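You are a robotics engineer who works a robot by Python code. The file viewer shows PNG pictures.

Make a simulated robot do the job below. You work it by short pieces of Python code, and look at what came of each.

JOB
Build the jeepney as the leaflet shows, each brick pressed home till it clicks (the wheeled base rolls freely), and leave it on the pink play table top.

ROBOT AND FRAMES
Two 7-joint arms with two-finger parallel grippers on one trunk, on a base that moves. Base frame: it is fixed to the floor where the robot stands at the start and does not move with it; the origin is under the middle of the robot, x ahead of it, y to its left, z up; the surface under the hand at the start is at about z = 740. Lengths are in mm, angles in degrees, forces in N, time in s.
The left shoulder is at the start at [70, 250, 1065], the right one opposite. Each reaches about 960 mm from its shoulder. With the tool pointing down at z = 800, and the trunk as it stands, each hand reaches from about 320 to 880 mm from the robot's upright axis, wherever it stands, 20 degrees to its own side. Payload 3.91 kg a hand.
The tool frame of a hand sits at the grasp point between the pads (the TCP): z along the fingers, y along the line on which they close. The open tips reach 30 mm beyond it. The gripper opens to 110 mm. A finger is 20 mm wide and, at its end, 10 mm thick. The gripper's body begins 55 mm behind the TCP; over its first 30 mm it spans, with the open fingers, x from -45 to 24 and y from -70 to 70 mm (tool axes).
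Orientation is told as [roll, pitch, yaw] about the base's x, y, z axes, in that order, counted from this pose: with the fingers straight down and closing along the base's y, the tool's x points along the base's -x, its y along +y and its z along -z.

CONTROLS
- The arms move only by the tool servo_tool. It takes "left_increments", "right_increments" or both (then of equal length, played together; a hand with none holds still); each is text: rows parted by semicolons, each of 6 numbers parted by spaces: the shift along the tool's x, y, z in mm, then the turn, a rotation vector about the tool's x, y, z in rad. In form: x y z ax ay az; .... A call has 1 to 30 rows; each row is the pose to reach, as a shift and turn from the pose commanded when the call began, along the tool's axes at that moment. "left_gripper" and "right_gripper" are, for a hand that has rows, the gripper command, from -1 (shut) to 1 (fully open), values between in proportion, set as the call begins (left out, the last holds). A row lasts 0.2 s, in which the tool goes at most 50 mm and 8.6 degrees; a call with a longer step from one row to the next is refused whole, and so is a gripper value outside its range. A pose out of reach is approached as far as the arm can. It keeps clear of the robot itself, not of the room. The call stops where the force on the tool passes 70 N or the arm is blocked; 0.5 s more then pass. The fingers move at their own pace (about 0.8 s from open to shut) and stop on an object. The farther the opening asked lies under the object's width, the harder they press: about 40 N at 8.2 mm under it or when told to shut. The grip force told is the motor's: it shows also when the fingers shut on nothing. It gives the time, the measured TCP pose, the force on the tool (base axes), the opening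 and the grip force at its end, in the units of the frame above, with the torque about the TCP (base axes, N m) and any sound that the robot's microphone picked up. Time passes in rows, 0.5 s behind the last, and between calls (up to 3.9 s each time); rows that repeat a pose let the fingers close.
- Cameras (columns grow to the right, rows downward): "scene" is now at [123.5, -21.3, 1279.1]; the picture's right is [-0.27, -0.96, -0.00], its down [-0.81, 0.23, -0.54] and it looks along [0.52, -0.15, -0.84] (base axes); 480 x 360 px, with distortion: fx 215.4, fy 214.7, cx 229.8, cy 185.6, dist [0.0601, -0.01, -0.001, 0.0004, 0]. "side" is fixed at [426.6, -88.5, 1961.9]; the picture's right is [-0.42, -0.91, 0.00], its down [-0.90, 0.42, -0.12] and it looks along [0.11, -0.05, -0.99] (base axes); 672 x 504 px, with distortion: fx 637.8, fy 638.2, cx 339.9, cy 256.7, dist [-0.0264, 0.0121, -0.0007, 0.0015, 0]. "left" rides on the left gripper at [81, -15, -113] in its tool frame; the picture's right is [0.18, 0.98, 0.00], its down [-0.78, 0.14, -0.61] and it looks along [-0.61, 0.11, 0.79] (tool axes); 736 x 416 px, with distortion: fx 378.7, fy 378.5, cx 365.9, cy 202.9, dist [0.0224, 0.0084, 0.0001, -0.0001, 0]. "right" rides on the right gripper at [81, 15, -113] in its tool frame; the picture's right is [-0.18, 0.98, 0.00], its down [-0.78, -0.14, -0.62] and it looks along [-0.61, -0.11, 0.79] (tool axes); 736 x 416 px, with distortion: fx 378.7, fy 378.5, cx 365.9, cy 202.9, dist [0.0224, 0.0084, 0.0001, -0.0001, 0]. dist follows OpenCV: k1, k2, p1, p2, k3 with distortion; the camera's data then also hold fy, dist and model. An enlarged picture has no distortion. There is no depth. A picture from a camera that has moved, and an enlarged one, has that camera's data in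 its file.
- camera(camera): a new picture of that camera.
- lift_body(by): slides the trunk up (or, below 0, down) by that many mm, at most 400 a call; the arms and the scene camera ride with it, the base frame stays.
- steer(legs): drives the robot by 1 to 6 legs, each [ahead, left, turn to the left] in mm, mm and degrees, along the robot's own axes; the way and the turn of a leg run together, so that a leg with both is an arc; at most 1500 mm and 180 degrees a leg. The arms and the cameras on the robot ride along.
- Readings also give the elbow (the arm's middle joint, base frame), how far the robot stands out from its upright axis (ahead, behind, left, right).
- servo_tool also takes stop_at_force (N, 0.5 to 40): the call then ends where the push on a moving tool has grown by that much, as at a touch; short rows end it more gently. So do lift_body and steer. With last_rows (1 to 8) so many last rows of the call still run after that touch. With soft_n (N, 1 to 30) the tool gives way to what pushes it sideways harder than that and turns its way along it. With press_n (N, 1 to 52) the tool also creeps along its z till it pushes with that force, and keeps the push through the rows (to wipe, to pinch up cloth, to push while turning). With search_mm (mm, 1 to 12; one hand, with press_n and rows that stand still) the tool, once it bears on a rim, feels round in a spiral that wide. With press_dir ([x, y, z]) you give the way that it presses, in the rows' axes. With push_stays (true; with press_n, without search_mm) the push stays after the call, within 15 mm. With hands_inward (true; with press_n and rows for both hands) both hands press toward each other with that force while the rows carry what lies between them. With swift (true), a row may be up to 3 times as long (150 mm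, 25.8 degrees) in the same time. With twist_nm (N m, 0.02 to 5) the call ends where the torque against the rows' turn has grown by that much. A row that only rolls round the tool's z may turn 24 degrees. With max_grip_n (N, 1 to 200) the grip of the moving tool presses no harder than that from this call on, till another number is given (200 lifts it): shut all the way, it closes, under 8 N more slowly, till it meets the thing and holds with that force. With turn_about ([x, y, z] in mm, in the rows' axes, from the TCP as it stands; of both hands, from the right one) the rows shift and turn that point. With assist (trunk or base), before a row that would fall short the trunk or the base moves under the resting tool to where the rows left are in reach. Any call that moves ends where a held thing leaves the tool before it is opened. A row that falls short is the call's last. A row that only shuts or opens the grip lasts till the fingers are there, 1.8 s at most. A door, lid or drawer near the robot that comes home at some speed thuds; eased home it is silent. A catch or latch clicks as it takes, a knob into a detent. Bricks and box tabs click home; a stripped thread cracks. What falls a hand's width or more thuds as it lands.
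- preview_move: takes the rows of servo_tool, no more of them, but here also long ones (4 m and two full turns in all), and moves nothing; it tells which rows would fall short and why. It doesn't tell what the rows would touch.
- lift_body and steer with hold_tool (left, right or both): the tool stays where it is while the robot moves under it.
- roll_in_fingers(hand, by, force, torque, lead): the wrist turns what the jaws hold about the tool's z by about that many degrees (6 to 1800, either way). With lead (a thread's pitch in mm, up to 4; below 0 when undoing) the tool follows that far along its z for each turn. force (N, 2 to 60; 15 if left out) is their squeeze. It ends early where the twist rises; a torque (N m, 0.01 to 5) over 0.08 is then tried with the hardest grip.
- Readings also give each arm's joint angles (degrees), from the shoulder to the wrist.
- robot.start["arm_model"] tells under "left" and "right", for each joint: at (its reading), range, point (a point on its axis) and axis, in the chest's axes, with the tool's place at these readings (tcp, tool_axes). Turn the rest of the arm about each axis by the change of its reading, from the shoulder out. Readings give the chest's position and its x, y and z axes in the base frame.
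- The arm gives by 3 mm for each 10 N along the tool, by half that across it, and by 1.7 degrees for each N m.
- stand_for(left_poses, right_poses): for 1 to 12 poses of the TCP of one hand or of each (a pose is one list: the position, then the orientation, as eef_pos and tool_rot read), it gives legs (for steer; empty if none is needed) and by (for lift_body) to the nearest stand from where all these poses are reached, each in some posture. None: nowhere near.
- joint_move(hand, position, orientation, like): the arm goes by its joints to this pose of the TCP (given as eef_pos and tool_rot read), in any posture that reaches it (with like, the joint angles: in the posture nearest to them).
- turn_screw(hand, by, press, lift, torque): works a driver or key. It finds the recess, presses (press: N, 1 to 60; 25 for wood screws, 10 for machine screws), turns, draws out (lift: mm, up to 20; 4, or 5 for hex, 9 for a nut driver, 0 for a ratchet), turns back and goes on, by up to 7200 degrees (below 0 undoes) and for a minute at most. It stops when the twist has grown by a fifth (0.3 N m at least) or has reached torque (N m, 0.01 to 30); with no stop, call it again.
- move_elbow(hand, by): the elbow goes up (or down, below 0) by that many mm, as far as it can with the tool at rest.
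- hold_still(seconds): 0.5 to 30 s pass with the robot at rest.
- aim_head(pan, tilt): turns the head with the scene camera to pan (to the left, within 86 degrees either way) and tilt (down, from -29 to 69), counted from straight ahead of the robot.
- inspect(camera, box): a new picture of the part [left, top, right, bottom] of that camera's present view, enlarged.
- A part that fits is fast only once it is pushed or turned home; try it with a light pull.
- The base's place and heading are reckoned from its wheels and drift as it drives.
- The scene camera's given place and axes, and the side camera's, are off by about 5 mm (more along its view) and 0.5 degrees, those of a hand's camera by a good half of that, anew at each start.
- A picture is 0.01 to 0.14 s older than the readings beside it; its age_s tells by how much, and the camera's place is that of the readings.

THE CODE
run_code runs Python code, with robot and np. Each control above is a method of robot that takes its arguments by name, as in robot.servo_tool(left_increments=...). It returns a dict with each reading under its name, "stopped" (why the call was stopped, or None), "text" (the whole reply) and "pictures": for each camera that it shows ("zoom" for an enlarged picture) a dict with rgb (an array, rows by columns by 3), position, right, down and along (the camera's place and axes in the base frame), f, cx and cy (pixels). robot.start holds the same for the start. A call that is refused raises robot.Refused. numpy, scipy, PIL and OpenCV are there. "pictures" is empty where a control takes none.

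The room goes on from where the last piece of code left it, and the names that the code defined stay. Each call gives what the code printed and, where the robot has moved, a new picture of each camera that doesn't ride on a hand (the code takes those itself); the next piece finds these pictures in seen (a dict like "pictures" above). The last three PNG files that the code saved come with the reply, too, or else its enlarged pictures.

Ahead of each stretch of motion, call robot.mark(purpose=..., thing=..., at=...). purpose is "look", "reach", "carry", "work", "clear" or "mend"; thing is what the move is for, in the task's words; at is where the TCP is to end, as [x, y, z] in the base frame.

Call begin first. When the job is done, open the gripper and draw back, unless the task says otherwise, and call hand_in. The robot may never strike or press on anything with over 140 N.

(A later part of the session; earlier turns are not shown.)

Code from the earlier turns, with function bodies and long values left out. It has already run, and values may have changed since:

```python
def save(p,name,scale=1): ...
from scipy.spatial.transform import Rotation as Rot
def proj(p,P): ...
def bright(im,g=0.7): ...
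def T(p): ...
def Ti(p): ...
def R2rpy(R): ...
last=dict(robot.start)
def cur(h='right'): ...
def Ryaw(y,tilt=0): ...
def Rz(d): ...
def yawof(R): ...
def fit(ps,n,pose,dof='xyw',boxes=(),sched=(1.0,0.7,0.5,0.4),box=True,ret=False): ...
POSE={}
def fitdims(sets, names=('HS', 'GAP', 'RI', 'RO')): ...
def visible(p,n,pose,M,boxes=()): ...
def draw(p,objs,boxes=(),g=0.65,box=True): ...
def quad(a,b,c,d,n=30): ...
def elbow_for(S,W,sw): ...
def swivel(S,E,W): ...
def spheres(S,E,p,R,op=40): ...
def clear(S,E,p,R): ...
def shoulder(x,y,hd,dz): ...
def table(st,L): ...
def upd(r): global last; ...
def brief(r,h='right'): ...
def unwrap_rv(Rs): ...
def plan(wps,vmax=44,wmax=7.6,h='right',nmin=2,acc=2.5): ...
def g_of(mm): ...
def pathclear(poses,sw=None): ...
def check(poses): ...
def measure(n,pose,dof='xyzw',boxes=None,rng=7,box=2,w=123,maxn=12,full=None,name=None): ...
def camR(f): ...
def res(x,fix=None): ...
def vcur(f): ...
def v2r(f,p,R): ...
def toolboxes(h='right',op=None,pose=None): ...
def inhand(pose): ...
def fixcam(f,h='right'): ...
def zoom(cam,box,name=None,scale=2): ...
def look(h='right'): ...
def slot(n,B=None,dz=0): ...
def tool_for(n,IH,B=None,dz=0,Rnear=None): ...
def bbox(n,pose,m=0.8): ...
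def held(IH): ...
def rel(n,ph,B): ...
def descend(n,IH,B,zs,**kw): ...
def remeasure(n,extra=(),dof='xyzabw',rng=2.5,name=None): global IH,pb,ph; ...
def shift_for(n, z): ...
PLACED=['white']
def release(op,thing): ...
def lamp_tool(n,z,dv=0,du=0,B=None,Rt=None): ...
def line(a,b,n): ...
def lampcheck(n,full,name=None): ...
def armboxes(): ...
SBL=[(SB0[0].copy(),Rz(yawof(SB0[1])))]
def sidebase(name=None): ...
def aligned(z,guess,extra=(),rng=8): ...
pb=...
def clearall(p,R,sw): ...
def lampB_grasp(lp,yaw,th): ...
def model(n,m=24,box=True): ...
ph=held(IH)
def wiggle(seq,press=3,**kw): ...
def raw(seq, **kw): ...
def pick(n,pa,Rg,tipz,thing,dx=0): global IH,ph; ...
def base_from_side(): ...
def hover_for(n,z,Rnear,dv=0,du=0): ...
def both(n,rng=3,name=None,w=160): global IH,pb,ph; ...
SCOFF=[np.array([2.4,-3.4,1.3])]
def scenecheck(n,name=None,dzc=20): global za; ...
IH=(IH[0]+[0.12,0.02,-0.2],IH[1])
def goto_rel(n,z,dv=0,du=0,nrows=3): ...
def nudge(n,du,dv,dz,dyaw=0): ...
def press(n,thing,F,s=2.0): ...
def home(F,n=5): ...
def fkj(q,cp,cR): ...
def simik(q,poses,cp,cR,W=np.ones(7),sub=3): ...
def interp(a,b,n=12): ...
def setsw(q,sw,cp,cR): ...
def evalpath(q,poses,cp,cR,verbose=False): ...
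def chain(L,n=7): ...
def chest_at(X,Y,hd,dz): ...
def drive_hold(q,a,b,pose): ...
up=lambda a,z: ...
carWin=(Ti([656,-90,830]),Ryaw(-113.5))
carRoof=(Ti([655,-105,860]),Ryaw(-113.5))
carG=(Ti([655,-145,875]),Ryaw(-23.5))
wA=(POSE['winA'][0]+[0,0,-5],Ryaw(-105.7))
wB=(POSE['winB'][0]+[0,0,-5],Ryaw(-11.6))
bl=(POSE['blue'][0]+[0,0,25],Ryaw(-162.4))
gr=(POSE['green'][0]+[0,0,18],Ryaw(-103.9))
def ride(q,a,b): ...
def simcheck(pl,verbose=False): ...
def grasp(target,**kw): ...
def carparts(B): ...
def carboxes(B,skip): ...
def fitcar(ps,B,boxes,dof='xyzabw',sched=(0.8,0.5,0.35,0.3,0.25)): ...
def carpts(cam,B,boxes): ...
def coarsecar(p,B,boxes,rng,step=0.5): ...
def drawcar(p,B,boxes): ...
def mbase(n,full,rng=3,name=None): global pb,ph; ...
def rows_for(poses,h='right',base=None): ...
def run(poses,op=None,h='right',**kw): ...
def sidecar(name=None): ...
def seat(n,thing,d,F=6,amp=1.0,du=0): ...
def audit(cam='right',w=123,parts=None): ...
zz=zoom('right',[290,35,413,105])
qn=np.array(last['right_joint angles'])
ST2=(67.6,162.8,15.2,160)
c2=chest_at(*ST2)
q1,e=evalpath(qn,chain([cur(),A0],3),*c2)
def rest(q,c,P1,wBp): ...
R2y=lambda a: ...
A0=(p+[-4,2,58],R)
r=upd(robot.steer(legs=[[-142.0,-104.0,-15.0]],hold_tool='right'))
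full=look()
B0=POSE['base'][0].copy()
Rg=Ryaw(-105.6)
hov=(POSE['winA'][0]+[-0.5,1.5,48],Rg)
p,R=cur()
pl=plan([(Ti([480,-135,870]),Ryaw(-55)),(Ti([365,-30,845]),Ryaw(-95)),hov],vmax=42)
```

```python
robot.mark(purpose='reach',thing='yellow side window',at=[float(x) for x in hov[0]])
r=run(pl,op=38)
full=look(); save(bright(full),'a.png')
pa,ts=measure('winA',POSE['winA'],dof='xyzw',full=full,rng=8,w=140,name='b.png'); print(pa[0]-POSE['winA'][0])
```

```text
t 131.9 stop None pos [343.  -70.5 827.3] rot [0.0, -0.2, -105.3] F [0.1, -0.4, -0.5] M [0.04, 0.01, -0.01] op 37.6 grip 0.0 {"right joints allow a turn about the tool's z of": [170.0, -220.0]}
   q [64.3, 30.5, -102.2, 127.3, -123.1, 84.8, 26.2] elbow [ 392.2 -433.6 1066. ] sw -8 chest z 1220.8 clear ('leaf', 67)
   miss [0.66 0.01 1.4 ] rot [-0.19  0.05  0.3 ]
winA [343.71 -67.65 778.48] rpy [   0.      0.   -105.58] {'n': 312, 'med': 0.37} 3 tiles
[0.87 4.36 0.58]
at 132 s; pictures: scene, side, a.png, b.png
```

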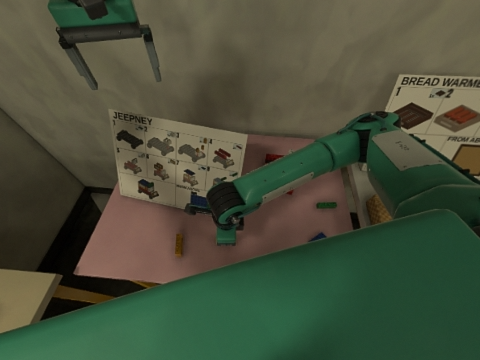

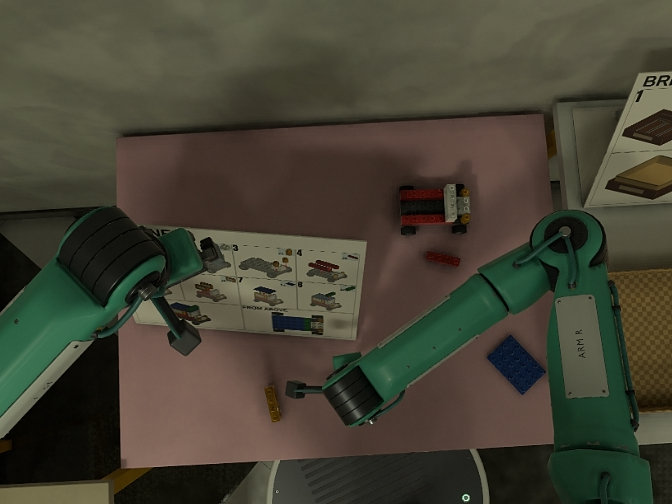

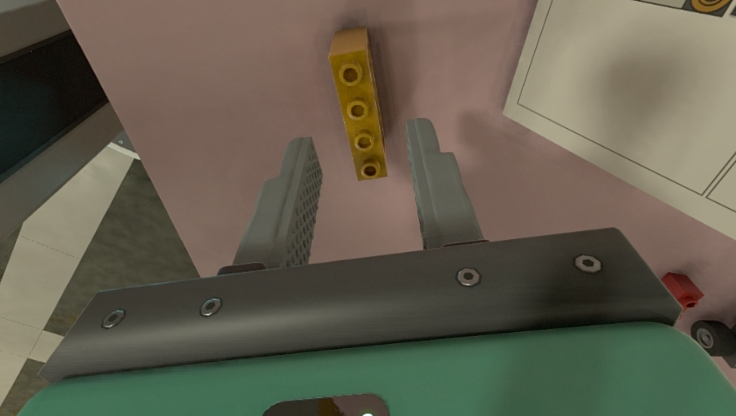

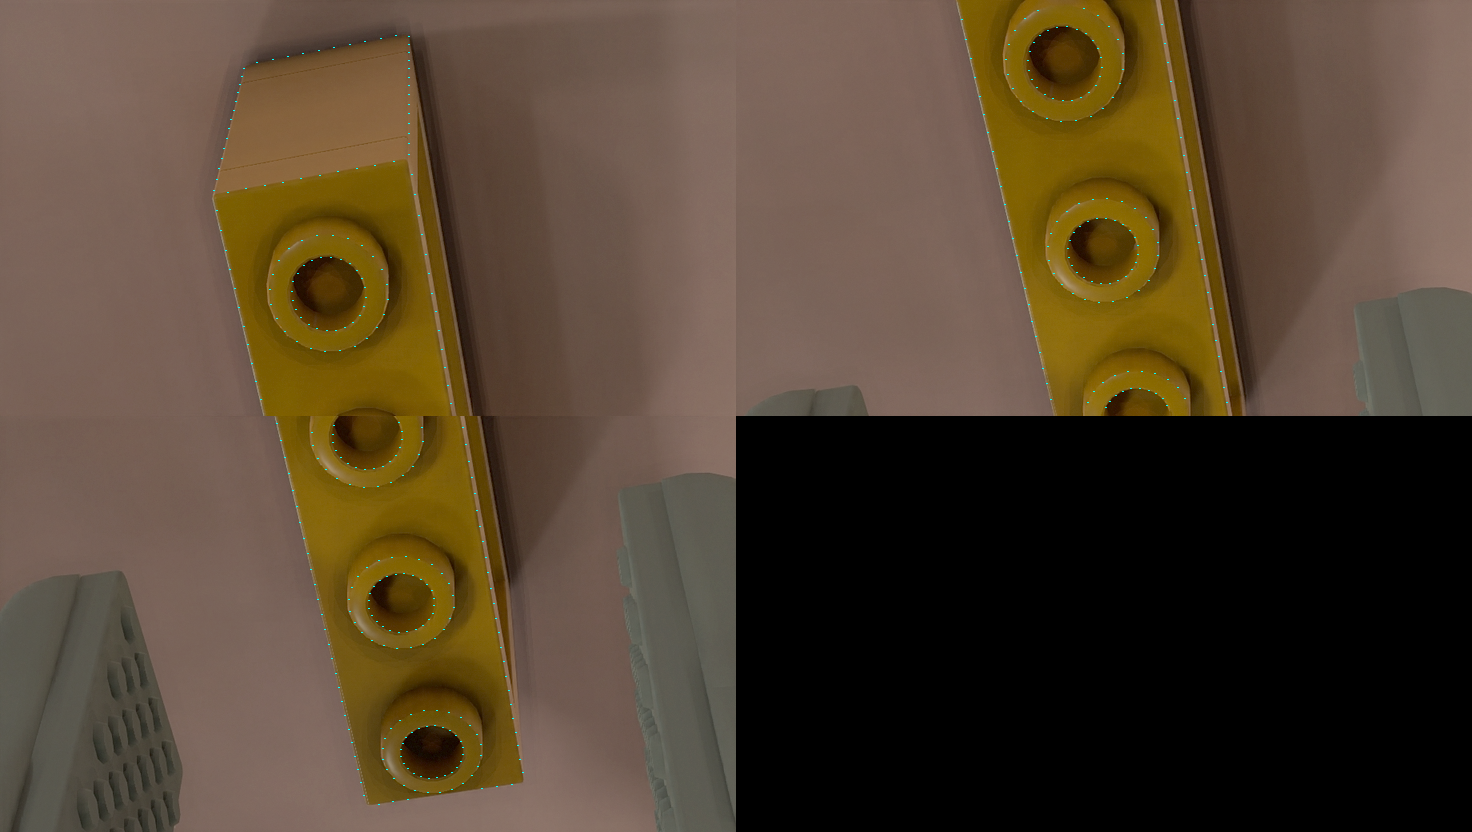

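```python
pick('winA',pa,Ryaw(yawof(pa[1])),4.5,'yellow side window')
z=sidecar(); SOFF=np.array([-1.2,0.0,0.9]); SYAW=-0.1; POSE['base']=base_from_side()
h1=hover_for('winA',48,Ryaw(-113),0,-2); h2=hover_for('winA',8.5,Ryaw(-113),0,0); print(h2[0],R2rpy(h2[1]))
p,R=cur()
pl=plan([(p+Ti([0,-6,40]),R),(Ti([395,-85,850]),Ryaw(-108)),(Ti([555,-135,884]),Ryaw(-112)),h1],vmax=42)+line(h1,h2,4); simcheck(pl,True)
```

```text
t 133.3 stop None pos [343.1 -66.6 772.7] rot [-0.1, -0.1, -105.7] F [-0.3, 1.5, -0.2] M [-0.05, 0.01, 0.02] op 37.6 grip 0.1 {"right joints allow a turn about the tool's z of": [190.0, -220.0]}
   q [60.6, 29.1, -105.5, 121.5, -128.2, 80.4, 25.2] elbow [ 382.9 -428.7 1040.3] sw -8 chest z 1221.3 clear ('leaf', 45)
   miss [-0.61  1.05 -1.88] rot [-0.07  0.12 -0.12]
t 134.1 stop None pos [343.5 -66.6 772.9] rot [0.1, 0.0, -105.8] F [0.3, -0.5, -0.1] M [-0.06, -0.01, 0.0] op 15.0 grip 39.9 {'left_mean force': [0.17, 0.22, 0.21], 'right_mean force': [-0.12, 0.12, 0.13], "right joints allow a turn about the tool's z of": [190.0, -220.0]}
   q [60.5, 29.2, -105.5, 121.7, -128.4, 80.3, 25.3] elbow [ 384.3 -426.3 1041.7] sw -8 chest z 1221.3 clear ('leaf', 44)
winA [343.14 -68.05 777.28] rpy [   0.16   -0.6  -105.68] {'n': 208, 'med': 0.39} 3 tiles
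in hand [-1.5   0.05 -4.38] [ 0.06 -0.6   0.12] tips above bottom 4.0
side: car moved (u,v) [-0.02 -0.04] yaw -0.07 total [7.3  4.98] {'n': 1461, 'med': 0.22}
[ 605.13 -331.54  833.53] [  -0.06    0.6  -113.47]
[343.29  65.06 784.97] elbow [ 520.66 -253.   1043.26] sw -8 ('leaf', 48) [  61.   29. -105.  123. -127.   81.   26.]
[343.65  59.86 812.63] elbow [ 526.28 -257.95 1056.75] sw -8 ('leaf', 60) [  63.   31. -103.  126. -125.   83.   26.]
[354.24  26.19 829.93] elbow [ 525.81 -297.51 1075.47] sw -5 ('leaf', 59) [  65.   37. -103.  131. -124.   83.   25.]
[367.43 -11.24 837.06] elbow [ 516.99 -343.8  1093.17] sw -2 ('leaf', 69) [  66.   44. -104.  134. -124.   81.   22.]
[381.14 -48.75 842.68] elbow [ 501.06 -390.28 1112.28] sw 1 ('leaf', 81) [  67.   51. -104.  136. -124.   79.   17.]
[395.3  -85.72 850.22] elbow [ 478.43 -434.69 1133.36] sw 5 ('leaf', 105) [  69.   59. -105.  138. -123.   77.   12.]
[ 421.87 -113.32  860.97] elbow [ 456.65 -467.47 1154.56] sw 7 ('leaf', 98) [  71.   65. -104.  137. -119.   75.    6.]
[ 457.38 -129.86  870.19] elbow [ 443.67 -483.94 1168.78] sw 8 ('leaf', 85) [  73.   69. -103.  134. -115.   74.   -1.]
[ 495.86 -138.99  877.77] elbow [ 440.01 -488.78 1176.74] sw 9 ('leaf', 72) [  75.   70. -101.  129. -110.   74.   -7.]
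[ 535.72 -139.75  883.05] elbow [ 446.21 -483.16 1179.81] sw 8 ('leaf', 61) [  77.   69. -100.  123. -106.   74.  -12.]
[ 573.93 -127.42  883.86] elbow [ 462.8  -465.31 1178.13] sw 8 ('leaf', 50) [  78.   66.  -99.  116. -104.   74.  -15.]
[ 611.29 -112.3   882.43] elbow [ 480.12 -443.85 1175.17] sw 7 ('leaf', 57) [  79.   62.  -98.  109. -102.   74.  -17.]
[648.4  -96.89 878.97] elbow [ 496.42 -420.23 1171.24] sw 7 ('leaf', 81) [  79.   57.  -98.  102. -100.   74.  -21.]
[674.1  -85.88 875.09] elbow [ 507.17 -402.13 1167.69] sw 7 ('leaf', 101) [ 79.  54. -97.  96. -98.  74. -23.]
[685.03 -81.11 873.03] elbow [ 511.59 -393.92 1165.93] sw 7 ('wall', 101) [ 79.  53. -97.  94. -98.  74. -24.]
[685.02 -81.4  867.25] elbow [ 511.69 -393.1  1163.65] sw 7 ('wall', 101) [ 78.  53. -97.  93. -98.  73. -25.]
[685.   -82.11 853.28] elbow [ 511.93 -390.95 1158.06] sw 8 ('wall', 101) [ 77.  52. -98.  92. -99.  72. -25.]
[684.98 -82.82 839.32] elbow [ 512.17 -388.58 1152.36] sw 8 ('wall', 101) [ 76.  52. -98.  92. -99.  71. -25.]
[684.98 -83.11 833.53] elbow [ 512.27 -387.53 1149.97] sw 8 ('wall', 101) [  75.   52.  -98.   91. -100.   70.  -25.]
19 rows; sim (('leaf', 48), 6, 8) [  75.   52.  -98.   91. -100.   70.  -25.] every row is in reach
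at 134 s; pictures: scene, side, a.png, b.png
```

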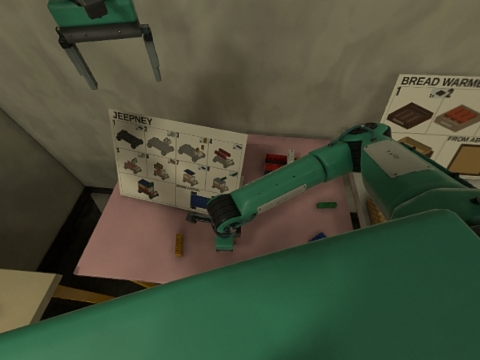

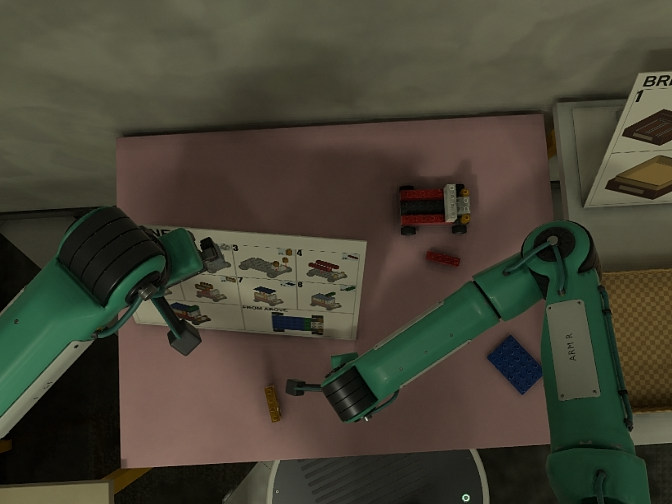

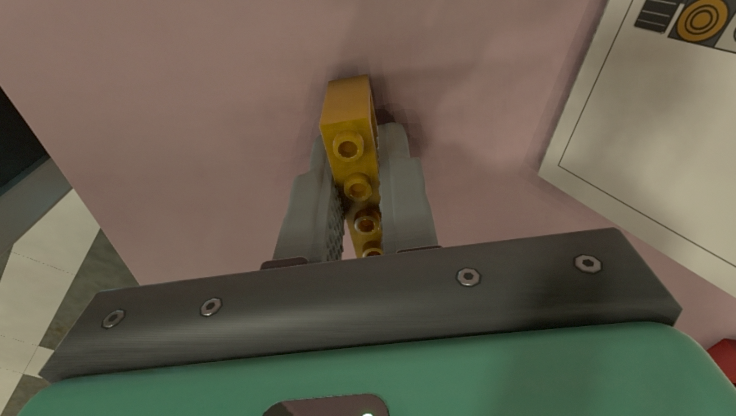

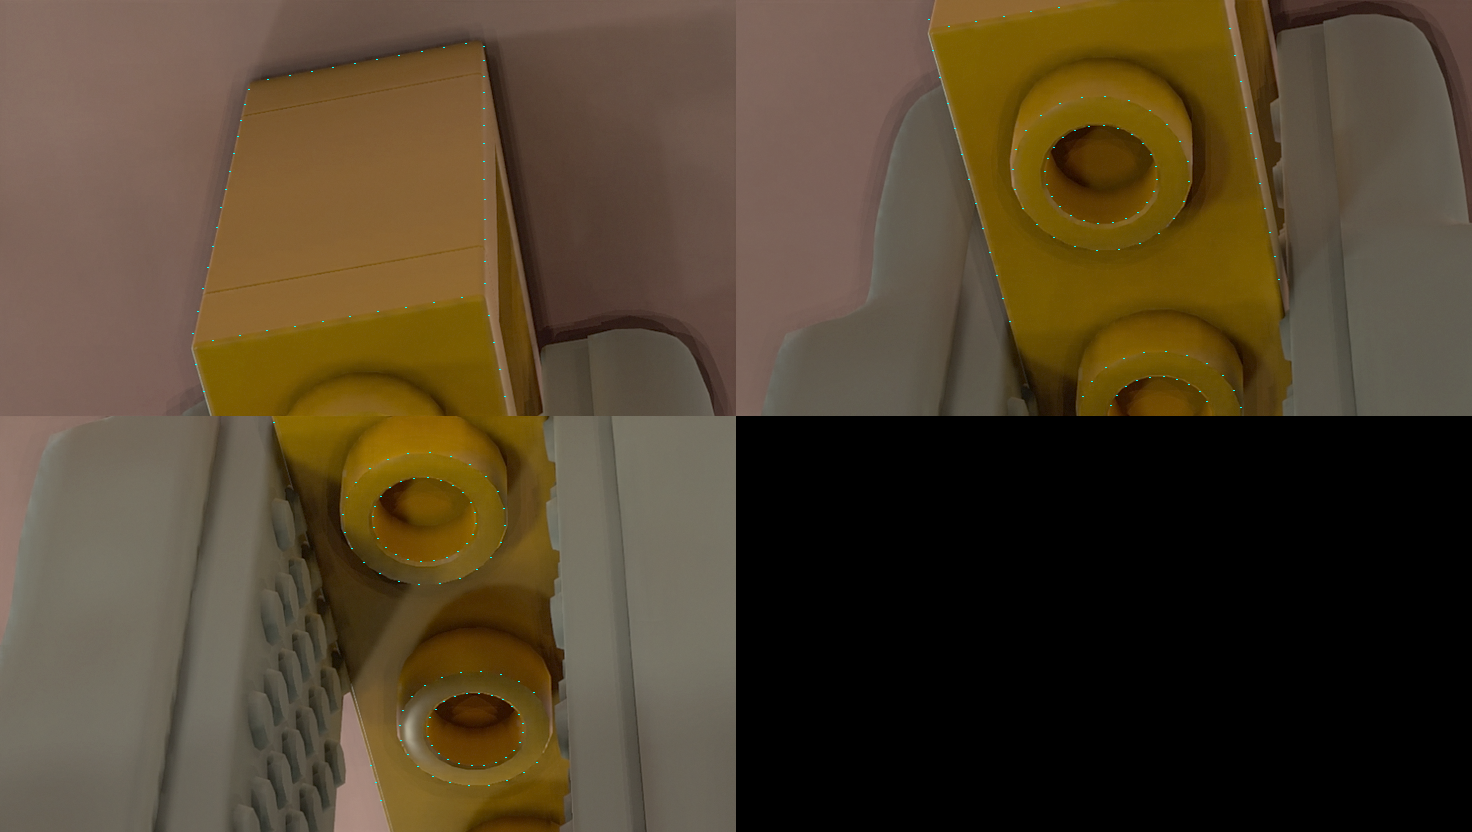

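```python
robot.mark(purpose='carry',thing='yellow side window',at=[float(x) for x in h2[0]])
r=run(pl)
d=both('winA',5,'b.png')
```

```text
t 139.0 stop None pos [ 605.8 -330.1  833. ] rot [0.0, 0.8, -113.3] F [-0.2, 0.0, 0.1] M [-0.01, -0.02, 0.0] op 14.9 grip 40.0 {"right joints allow a turn about the tool's z of": [200.0, -140.0]}
   q [74.1, 51.7, -96.8, 91.0, -100.4, 70.2, -25.2] elbow [ 326.1 -554.  1149.1] sw 7 chest z 1224.7 clear ('wall', 101)
   miss [ 0.67  1.44 -0.53] rot [ 0.16 -0.14  0.17]
winA [ 605.21 -331.51  837.38] rpy [   0.13    0.19 -113.29] {'n': 209, 'med': 0.42} 3 tiles
in hand moved [ 0.03 -0.04 -0.02]
car [ 572.22 -350.67  771.66] [   0.1    -0.01 -113.44] {'n': 728, 'med': 0.21} 4 tiles
winA bottom rel. to its place (u,v,z) [ 1.18 -1.22  8.29] lean(u,v) deg [ 0.2  -0.03] yaw 0.14
at 139 s; pictures: scene, side, a.png, b.png
```

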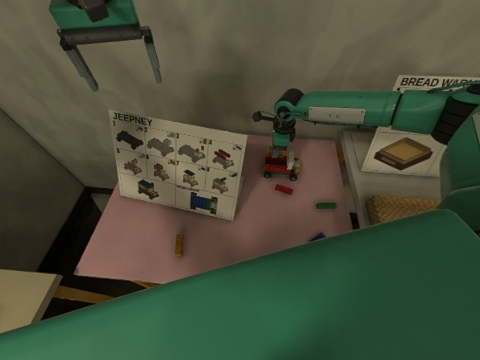

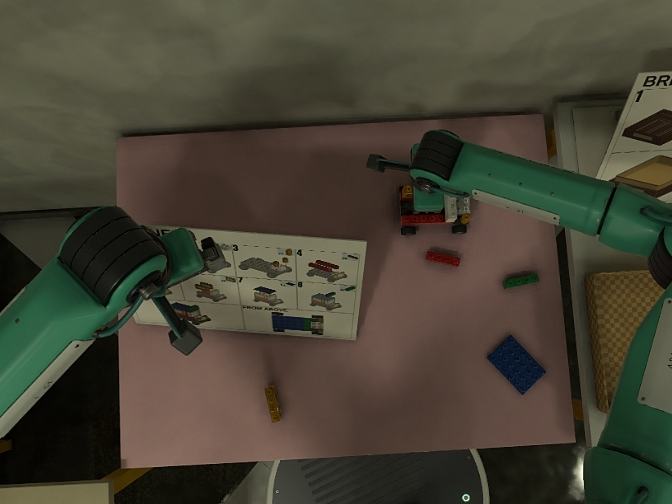

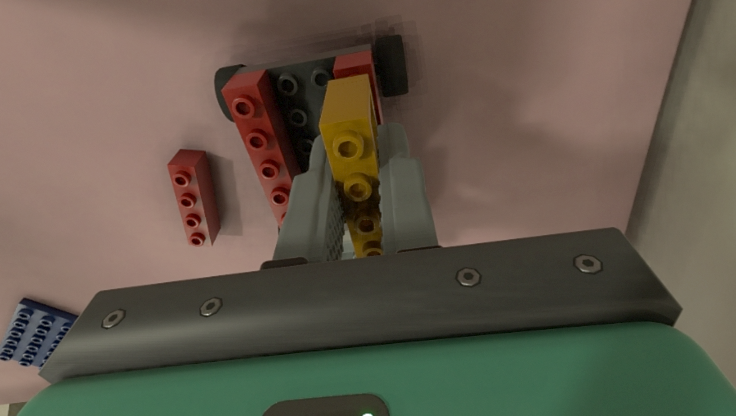

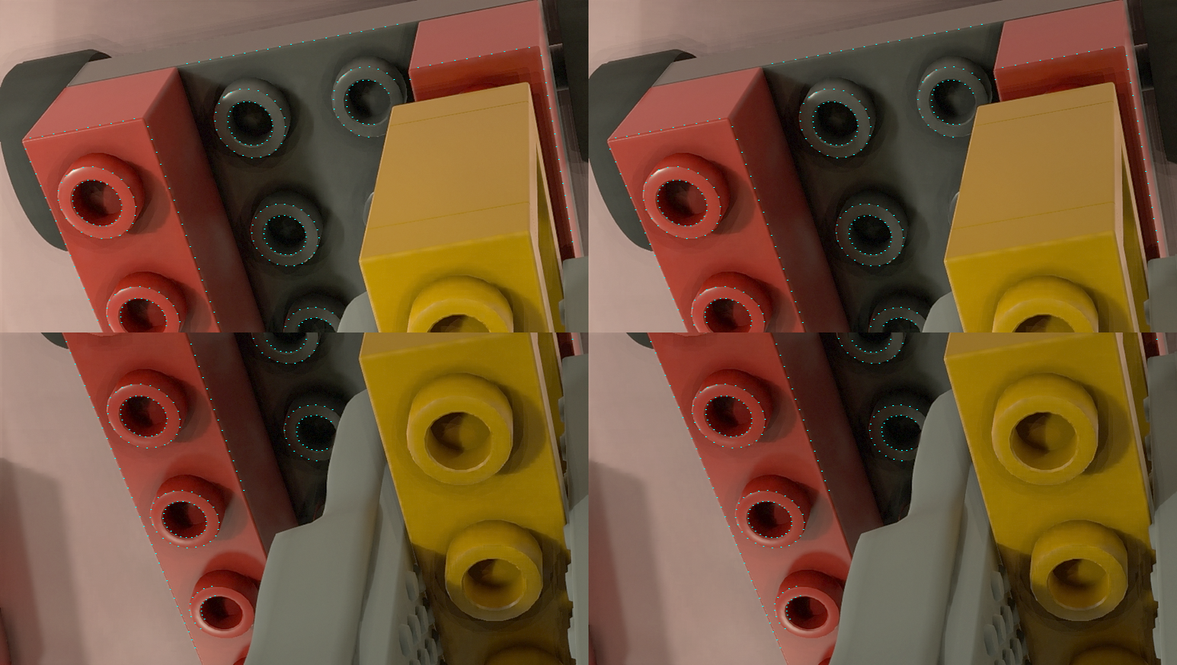

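```python
def scenecheck(n,name=None,dzc=25):
    f=robot.camera(camera='scene')['pictures']['scene']; c=proj(f,pb[0]+SCOFF[0]+[0,0,dzc])[0]
    zz=zoom('scene',[c[0]-40,c[1]-30,c[0]+40,c[1]+30]); guess=(pb[0]+SCOFF[0],pb[1])
    sh=lambda bxs,o:[(b[0]+o,)+tuple(b[1:]) for b in bxs]
    tbx=toolboxes(); tbx[0]=(tbx[0][0],tbx[0][1],(-36,-64,-130),(22,64,-53))
    bx0=tbx+[bbox(n,ph)]
    q=coarsecar(zz,guess,sh(bx0,SCOFF[0]),8); bx=sh(bx0,q[0]-pb[0]); q,info=fitcar([zz],q,bx,'xyzw',(1.2,0.8,0.6)); q,info=fitcar([zz],q,bx,'xyzabw',(0.6,0.5))
    Rm=pb[1]@q[1].T; za=dict(zz); za['position']=Rm@(np.array(zz['position'])-q[0])+pb[0]
    for k in('right','down','along'): za[k]=Rm@np.array(zz[k])
    bx=tbx+carboxes(pb,None)
    q1,inf=fit([za],n,ph,'xy',bx,box=2); print('scene cam minus hand cam (u,v)',(pb[1].T@(q1[0]-ph[0]))[:2],inf,'car',info,q[0]-pb[0],Rot.from_matrix(Rm).as_rotvec(degrees=True))
    if name:
        im=drawcar(za,pb,bx0); ok,uv,_=visible(za,n,q1,model(n,24,2),bx)
        for u,v in uv[ok]: im[int(round(v)),int(round(u))]=(255,0,255)
        save(im[40:320,80:400],name,3.5)
scenecheck('winA','a.png')
```

```text
scene cam minus hand cam (u,v) [-0.    0.04] {'n': 76, 'med': 0.16} car {'n': 797, 'med': 0.28} [ 0.81 -3.58  2.77] [-0.52  0.02  0.31]
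at 139 s; pictures: a.png
```

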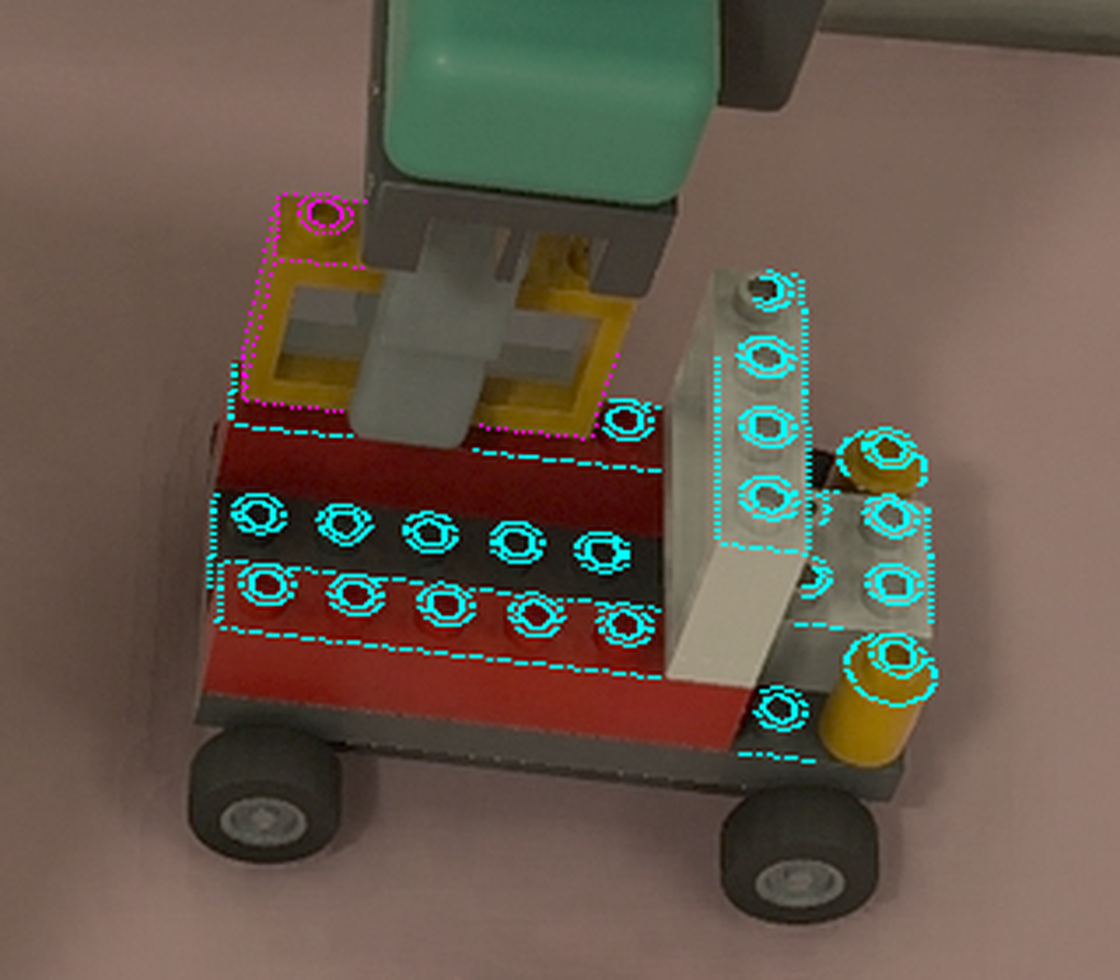

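```python
d=goto_rel('winA',5.3,0,0.25)
```

```text
t 139.8 stop None pos [ 607.6 -331.7  831.9] rot [-0.2, 0.3, -113.7] F [0.4, -0.8, 0.4] M [-0.01, -0.01, 0.02] op 14.9 grip 39.6 {"right joints allow a turn about the tool's z of": [200.0, -140.0]}
   q [75.3, 51.1, -98.4, 90.4, -99.8, 69.9, -24.6] elbow [ 328.9 -549.2 1156.2] sw 9 chest z 1223.7 clear ('wall', 98)
   miss [ 0.24 -2.06  1.89] rot [-0.2   0.28 -0.26]
car [ 571.28 -352.65  772.17] [  -0.15   -0.05 -113.33] {'n': 370, 'med': 0.24} 2 tiles
winA bottom rel. to its place (u,v,z) [0.1  0.96 6.82] lean(u,v) deg [-0.26 -0.08] yaw -0.37
at 140 s; pictures: scene, side, a.png
```

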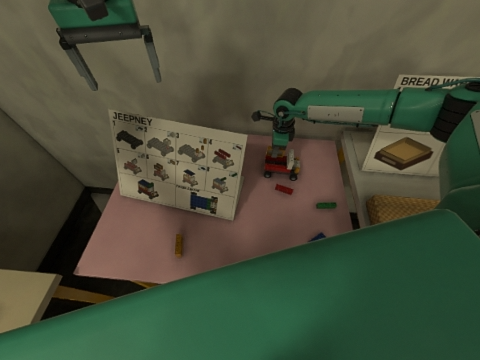

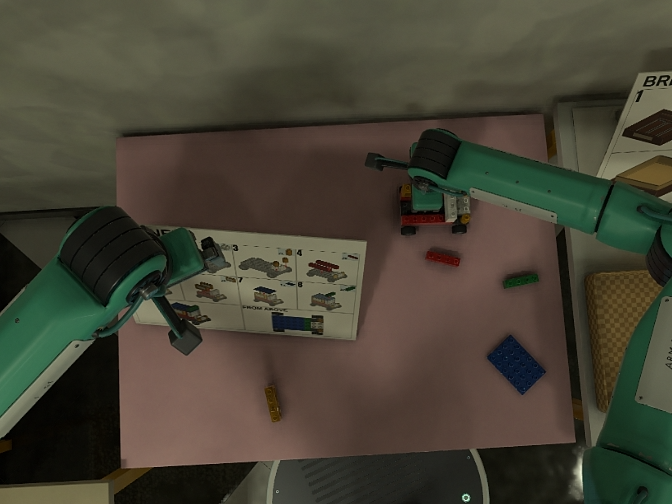

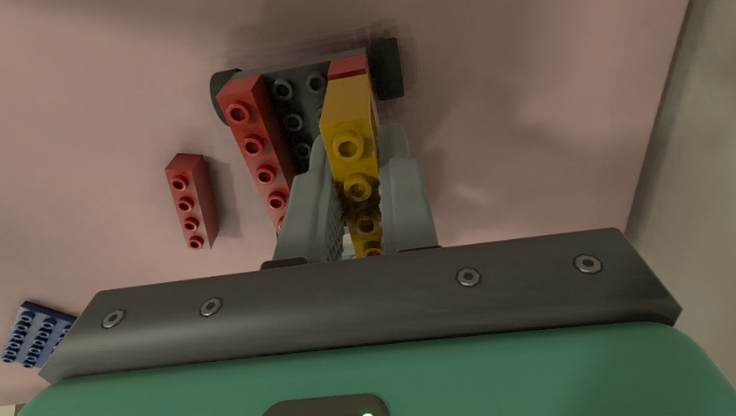

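```python
d=seat('winA','yellow side window',[0,0.6],6,1.1,0.05)
```

```text
t 141.6 stop None pos [ 607.5 -330.4  830.3] rot [-0.1, 0.6, -113.9] F [0.4, -0.3, 4.6] M [0.07, -0.05, 0.0] op 14.9 grip 40.3 {'right_still pressing with': 6, "right joints allow a turn about the tool's z of": [200.0, -140.0]}
   q [74.9, 51.1, -98.3, 90.3, -99.9, 69.5, -24.6] elbow [ 331.6 -547.3 1151.4] sw 9 chest z 1223.7 clear ('wall', 99)
winA [ 606.89 -331.79  834.67] rpy [   0.03    0.   -113.92] {'n': 211, 'med': 0.42} 3 tiles
in hand moved [-0.01 -0.01  0.02]
car [ 571.64 -350.94  773.11] [  -0.11    0.04 -113.51] {'n': 343, 'med': 0.22} 2 tiles
winA bottom rel. to its place (u,v,z) [0.36 0.66 4.19] lean(u,v) deg [-0.04 -0.14] yaw -0.41
at 142 s; pictures: scene, side, a.png
```

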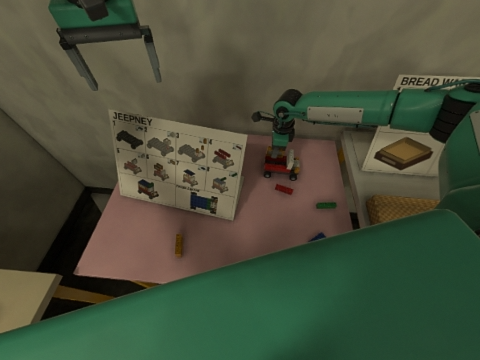

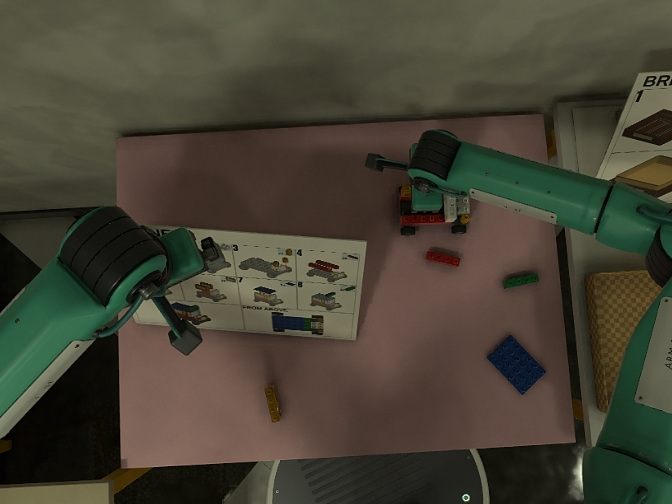

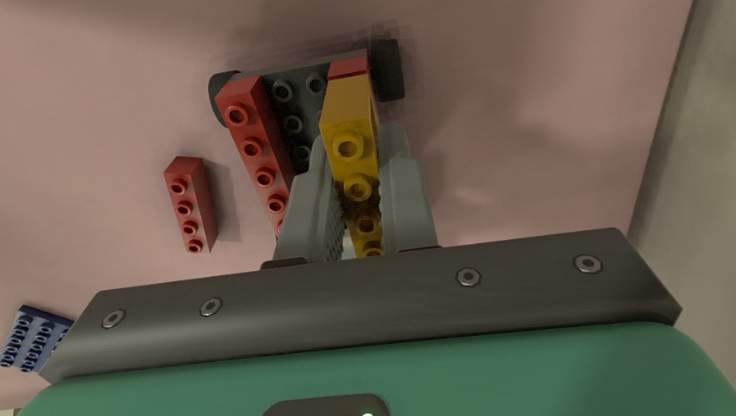

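```python
def wiggle(seq,press=3,dyaw=0,**kw):
    p,R=cur(); U=Rz(yawof(pb[1]))
    rows=rows_for([(p+U@np.array([u,v,0]),Rz(dyaw)@R) for u,v in seq],base=(p,R))
    r=upd(robot.servo_tool(right_increments=rows,press_n=press,press_dir=[float(x) for x in R.T@[0,0,-1]],**kw)); brief(r); return r
r=wiggle([(0,-0.5),(0,-1.0),(0,-1.5),(0,-1.9),(0,-1.4),(0,-1.0)],5,dyaw=0.35,push_stays=True)
d=both('winA')
```

```text
t 143.1 stop None pos [ 606.6 -329.9  828.1] rot [0.2, 0.8, -113.3] F [1.7, -0.8, 4.7] M [-0.03, -0.05, 0.0] op 14.9 grip 39.9 {'right_still pressing with': 5, "right joints allow a turn about the tool's z of": [200.0, -140.0]}
   q [74.8, 51.2, -98.4, 90.4, -100.2, 69.3, -24.9] elbow [ 332.6 -548.4 1154.2] sw 10 chest z 1223.7 clear ('wall', 100)
winA [ 606.3  -330.87  833.08] rpy [   0.83    0.95 -113.43] {'n': 208, 'med': 0.51} 3 tiles
in hand moved [ 0.53  0.13 -0.61]
car [ 571.53 -350.77  771.68] [  -0.1     0.13 -113.41] {'n': 333, 'med': 0.25} 2 tiles
winA bottom rel. to its place (u,v,z) [-0.76  0.52  3.98] lean(u,v) deg [ 0.82 -0.92] yaw -0.01
at 143 s; pictures: scene, side, a.png
```

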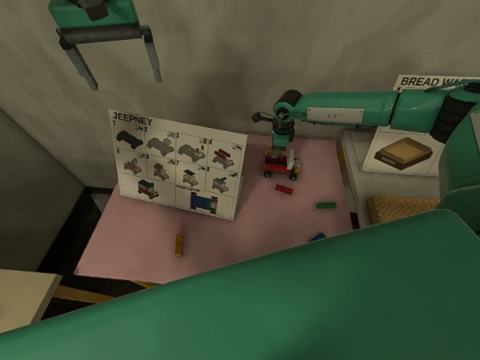

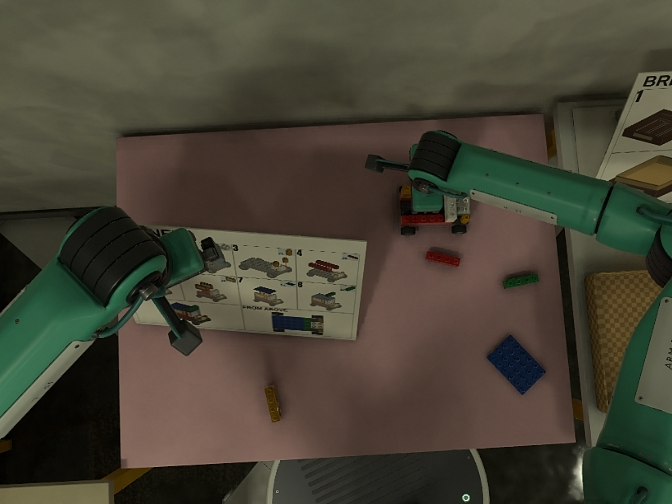

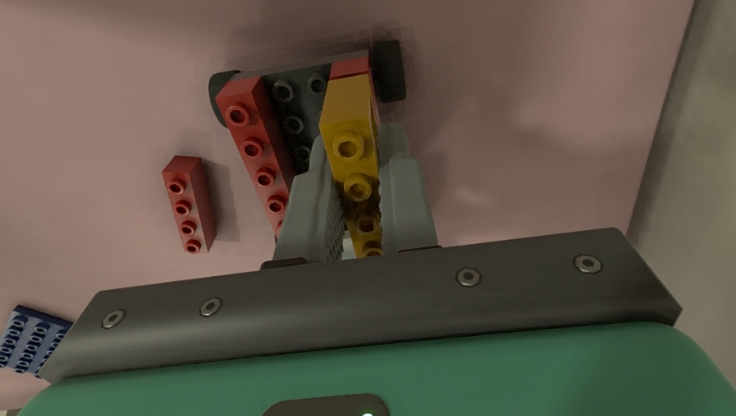

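```python
full=look()
q,ts=measure('winA',held(IH),dof='xyzabw',rng=0,full=full,name='b.png',boxes=[bbox(k,slot(k)) for k in PLACED if k!='red6A']); rel('winA',q,pb)
zz=zoom('right',[290,45,413,115]); save(bright(zz),'c.png',2)
scenecheck('winA','a.png')
```

```text
winA [ 605.98 -331.3   832.48] rpy [   0.32    0.19 -113.31] {'n': 213, 'med': 0.41} 3 tiles
winA bottom rel. to its place (u,v,z) [0.26 0.06 3.37] lean(u,v) deg [ 0.06 -0.42] yaw 0.10
scene cam minus hand cam (u,v) [ 0.47 -0.96] {'n': 80, 'med': 0.28} car {'n': 829, 'med': 0.29} [ 1.76 -3.46  2.52] [-0.3   0.16  0.49]
at 143 s; pictures: b.png, c.png, a.png
```

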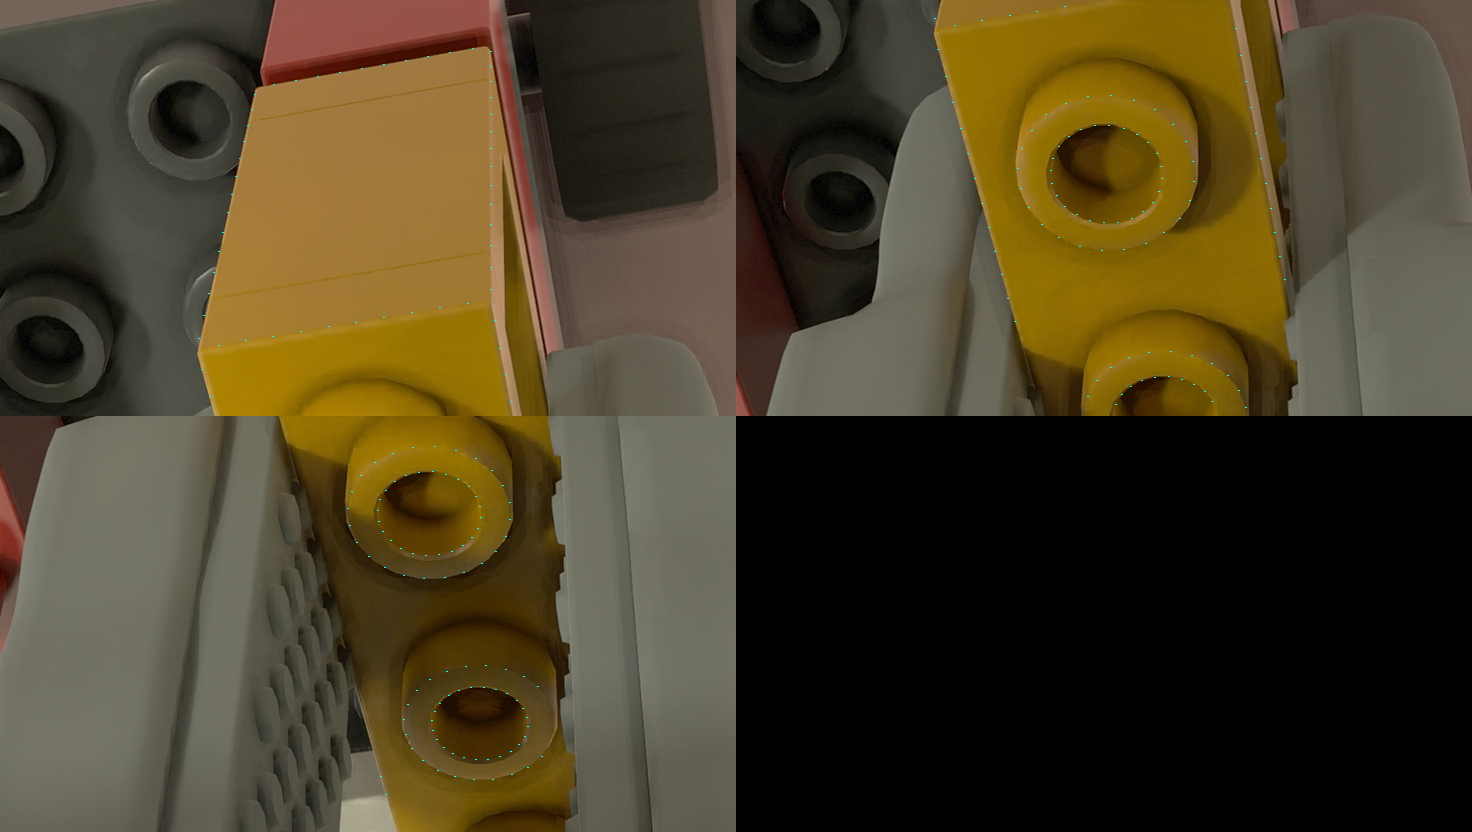

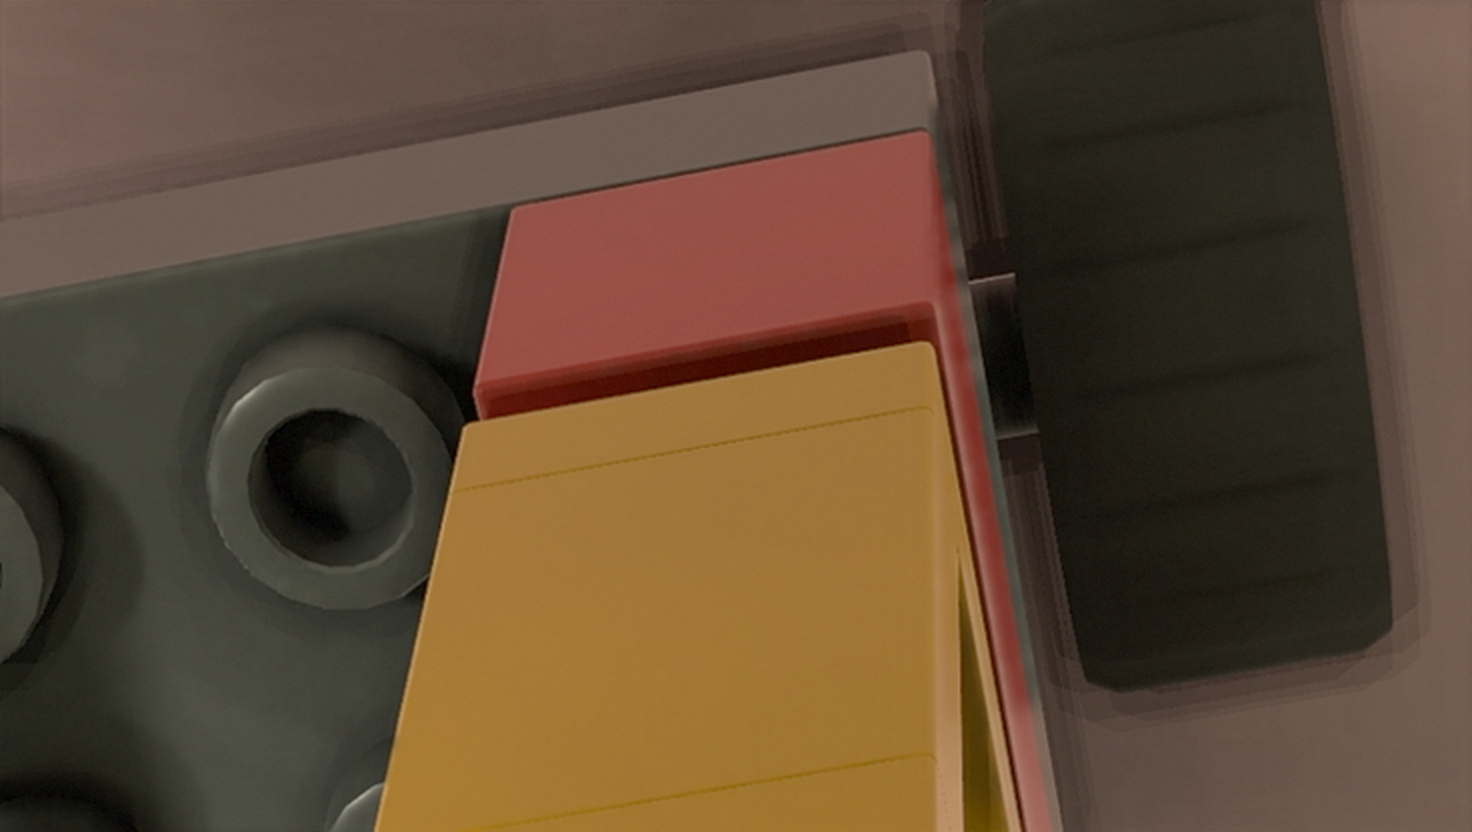

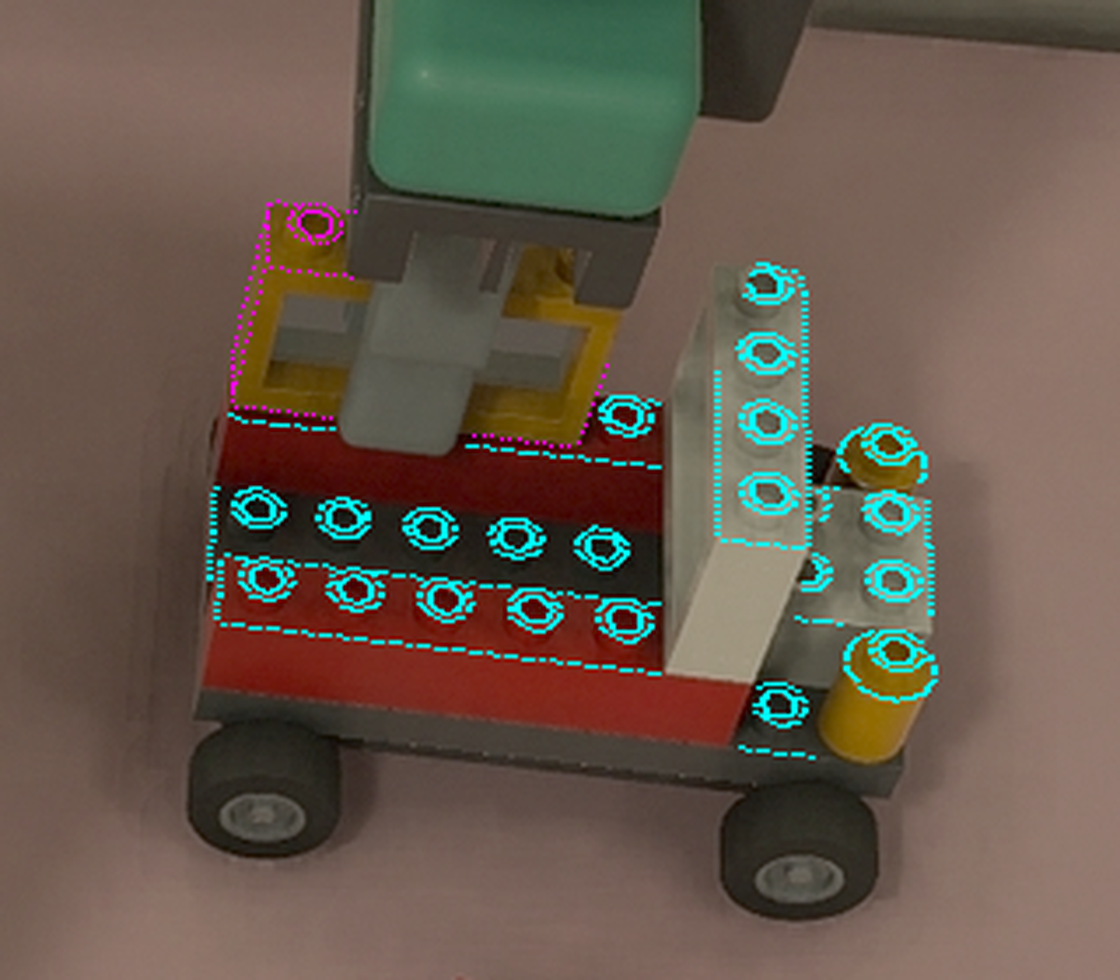

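```python
IH=inhand(q); ph=q
r=home(28); d=both('winA')
```

```text
t 144.4 stop None pos [ 608.  -327.4  824. ] rot [0.1, 0.4, -113.4] F [-2.1, 0.9, 28.9] M [-0.2, 0.17, 0.0] op 14.9 grip 39.8 {'left_mean force': [-0.05, 0.04, -0.05], 'right_mean force': [-0.64, 0.16, 20.64], "right joints allow a turn about the tool's z of": [200.0, -140.0], 'heard': 'click'}
   q [74.3, 50.4, -98.3, 89.3, -100.3, 69.2, -25.2] elbow [ 334.3 -544.  1148.6] sw 9 chest z 1223.9 clear ('leaf', 99)
winA [ 607.4  -328.74  828.42] rpy [   0.27   -0.31 -113.42] {'n': 209, 'med': 0.41} 3 tiles
in hand moved [ 0.02 -0.01 -0.02]
car [ 572.64 -348.47  770.96] [  -0.19   -0.06 -113.47] {'n': 319, 'med': 0.23} 2 tiles
winA bottom rel. to its place (u,v,z) [0.29 0.15 0.17] lean(u,v) deg [-0.25 -0.46] yaw 0.05
at 145 s; pictures: scene, side, a.png
```

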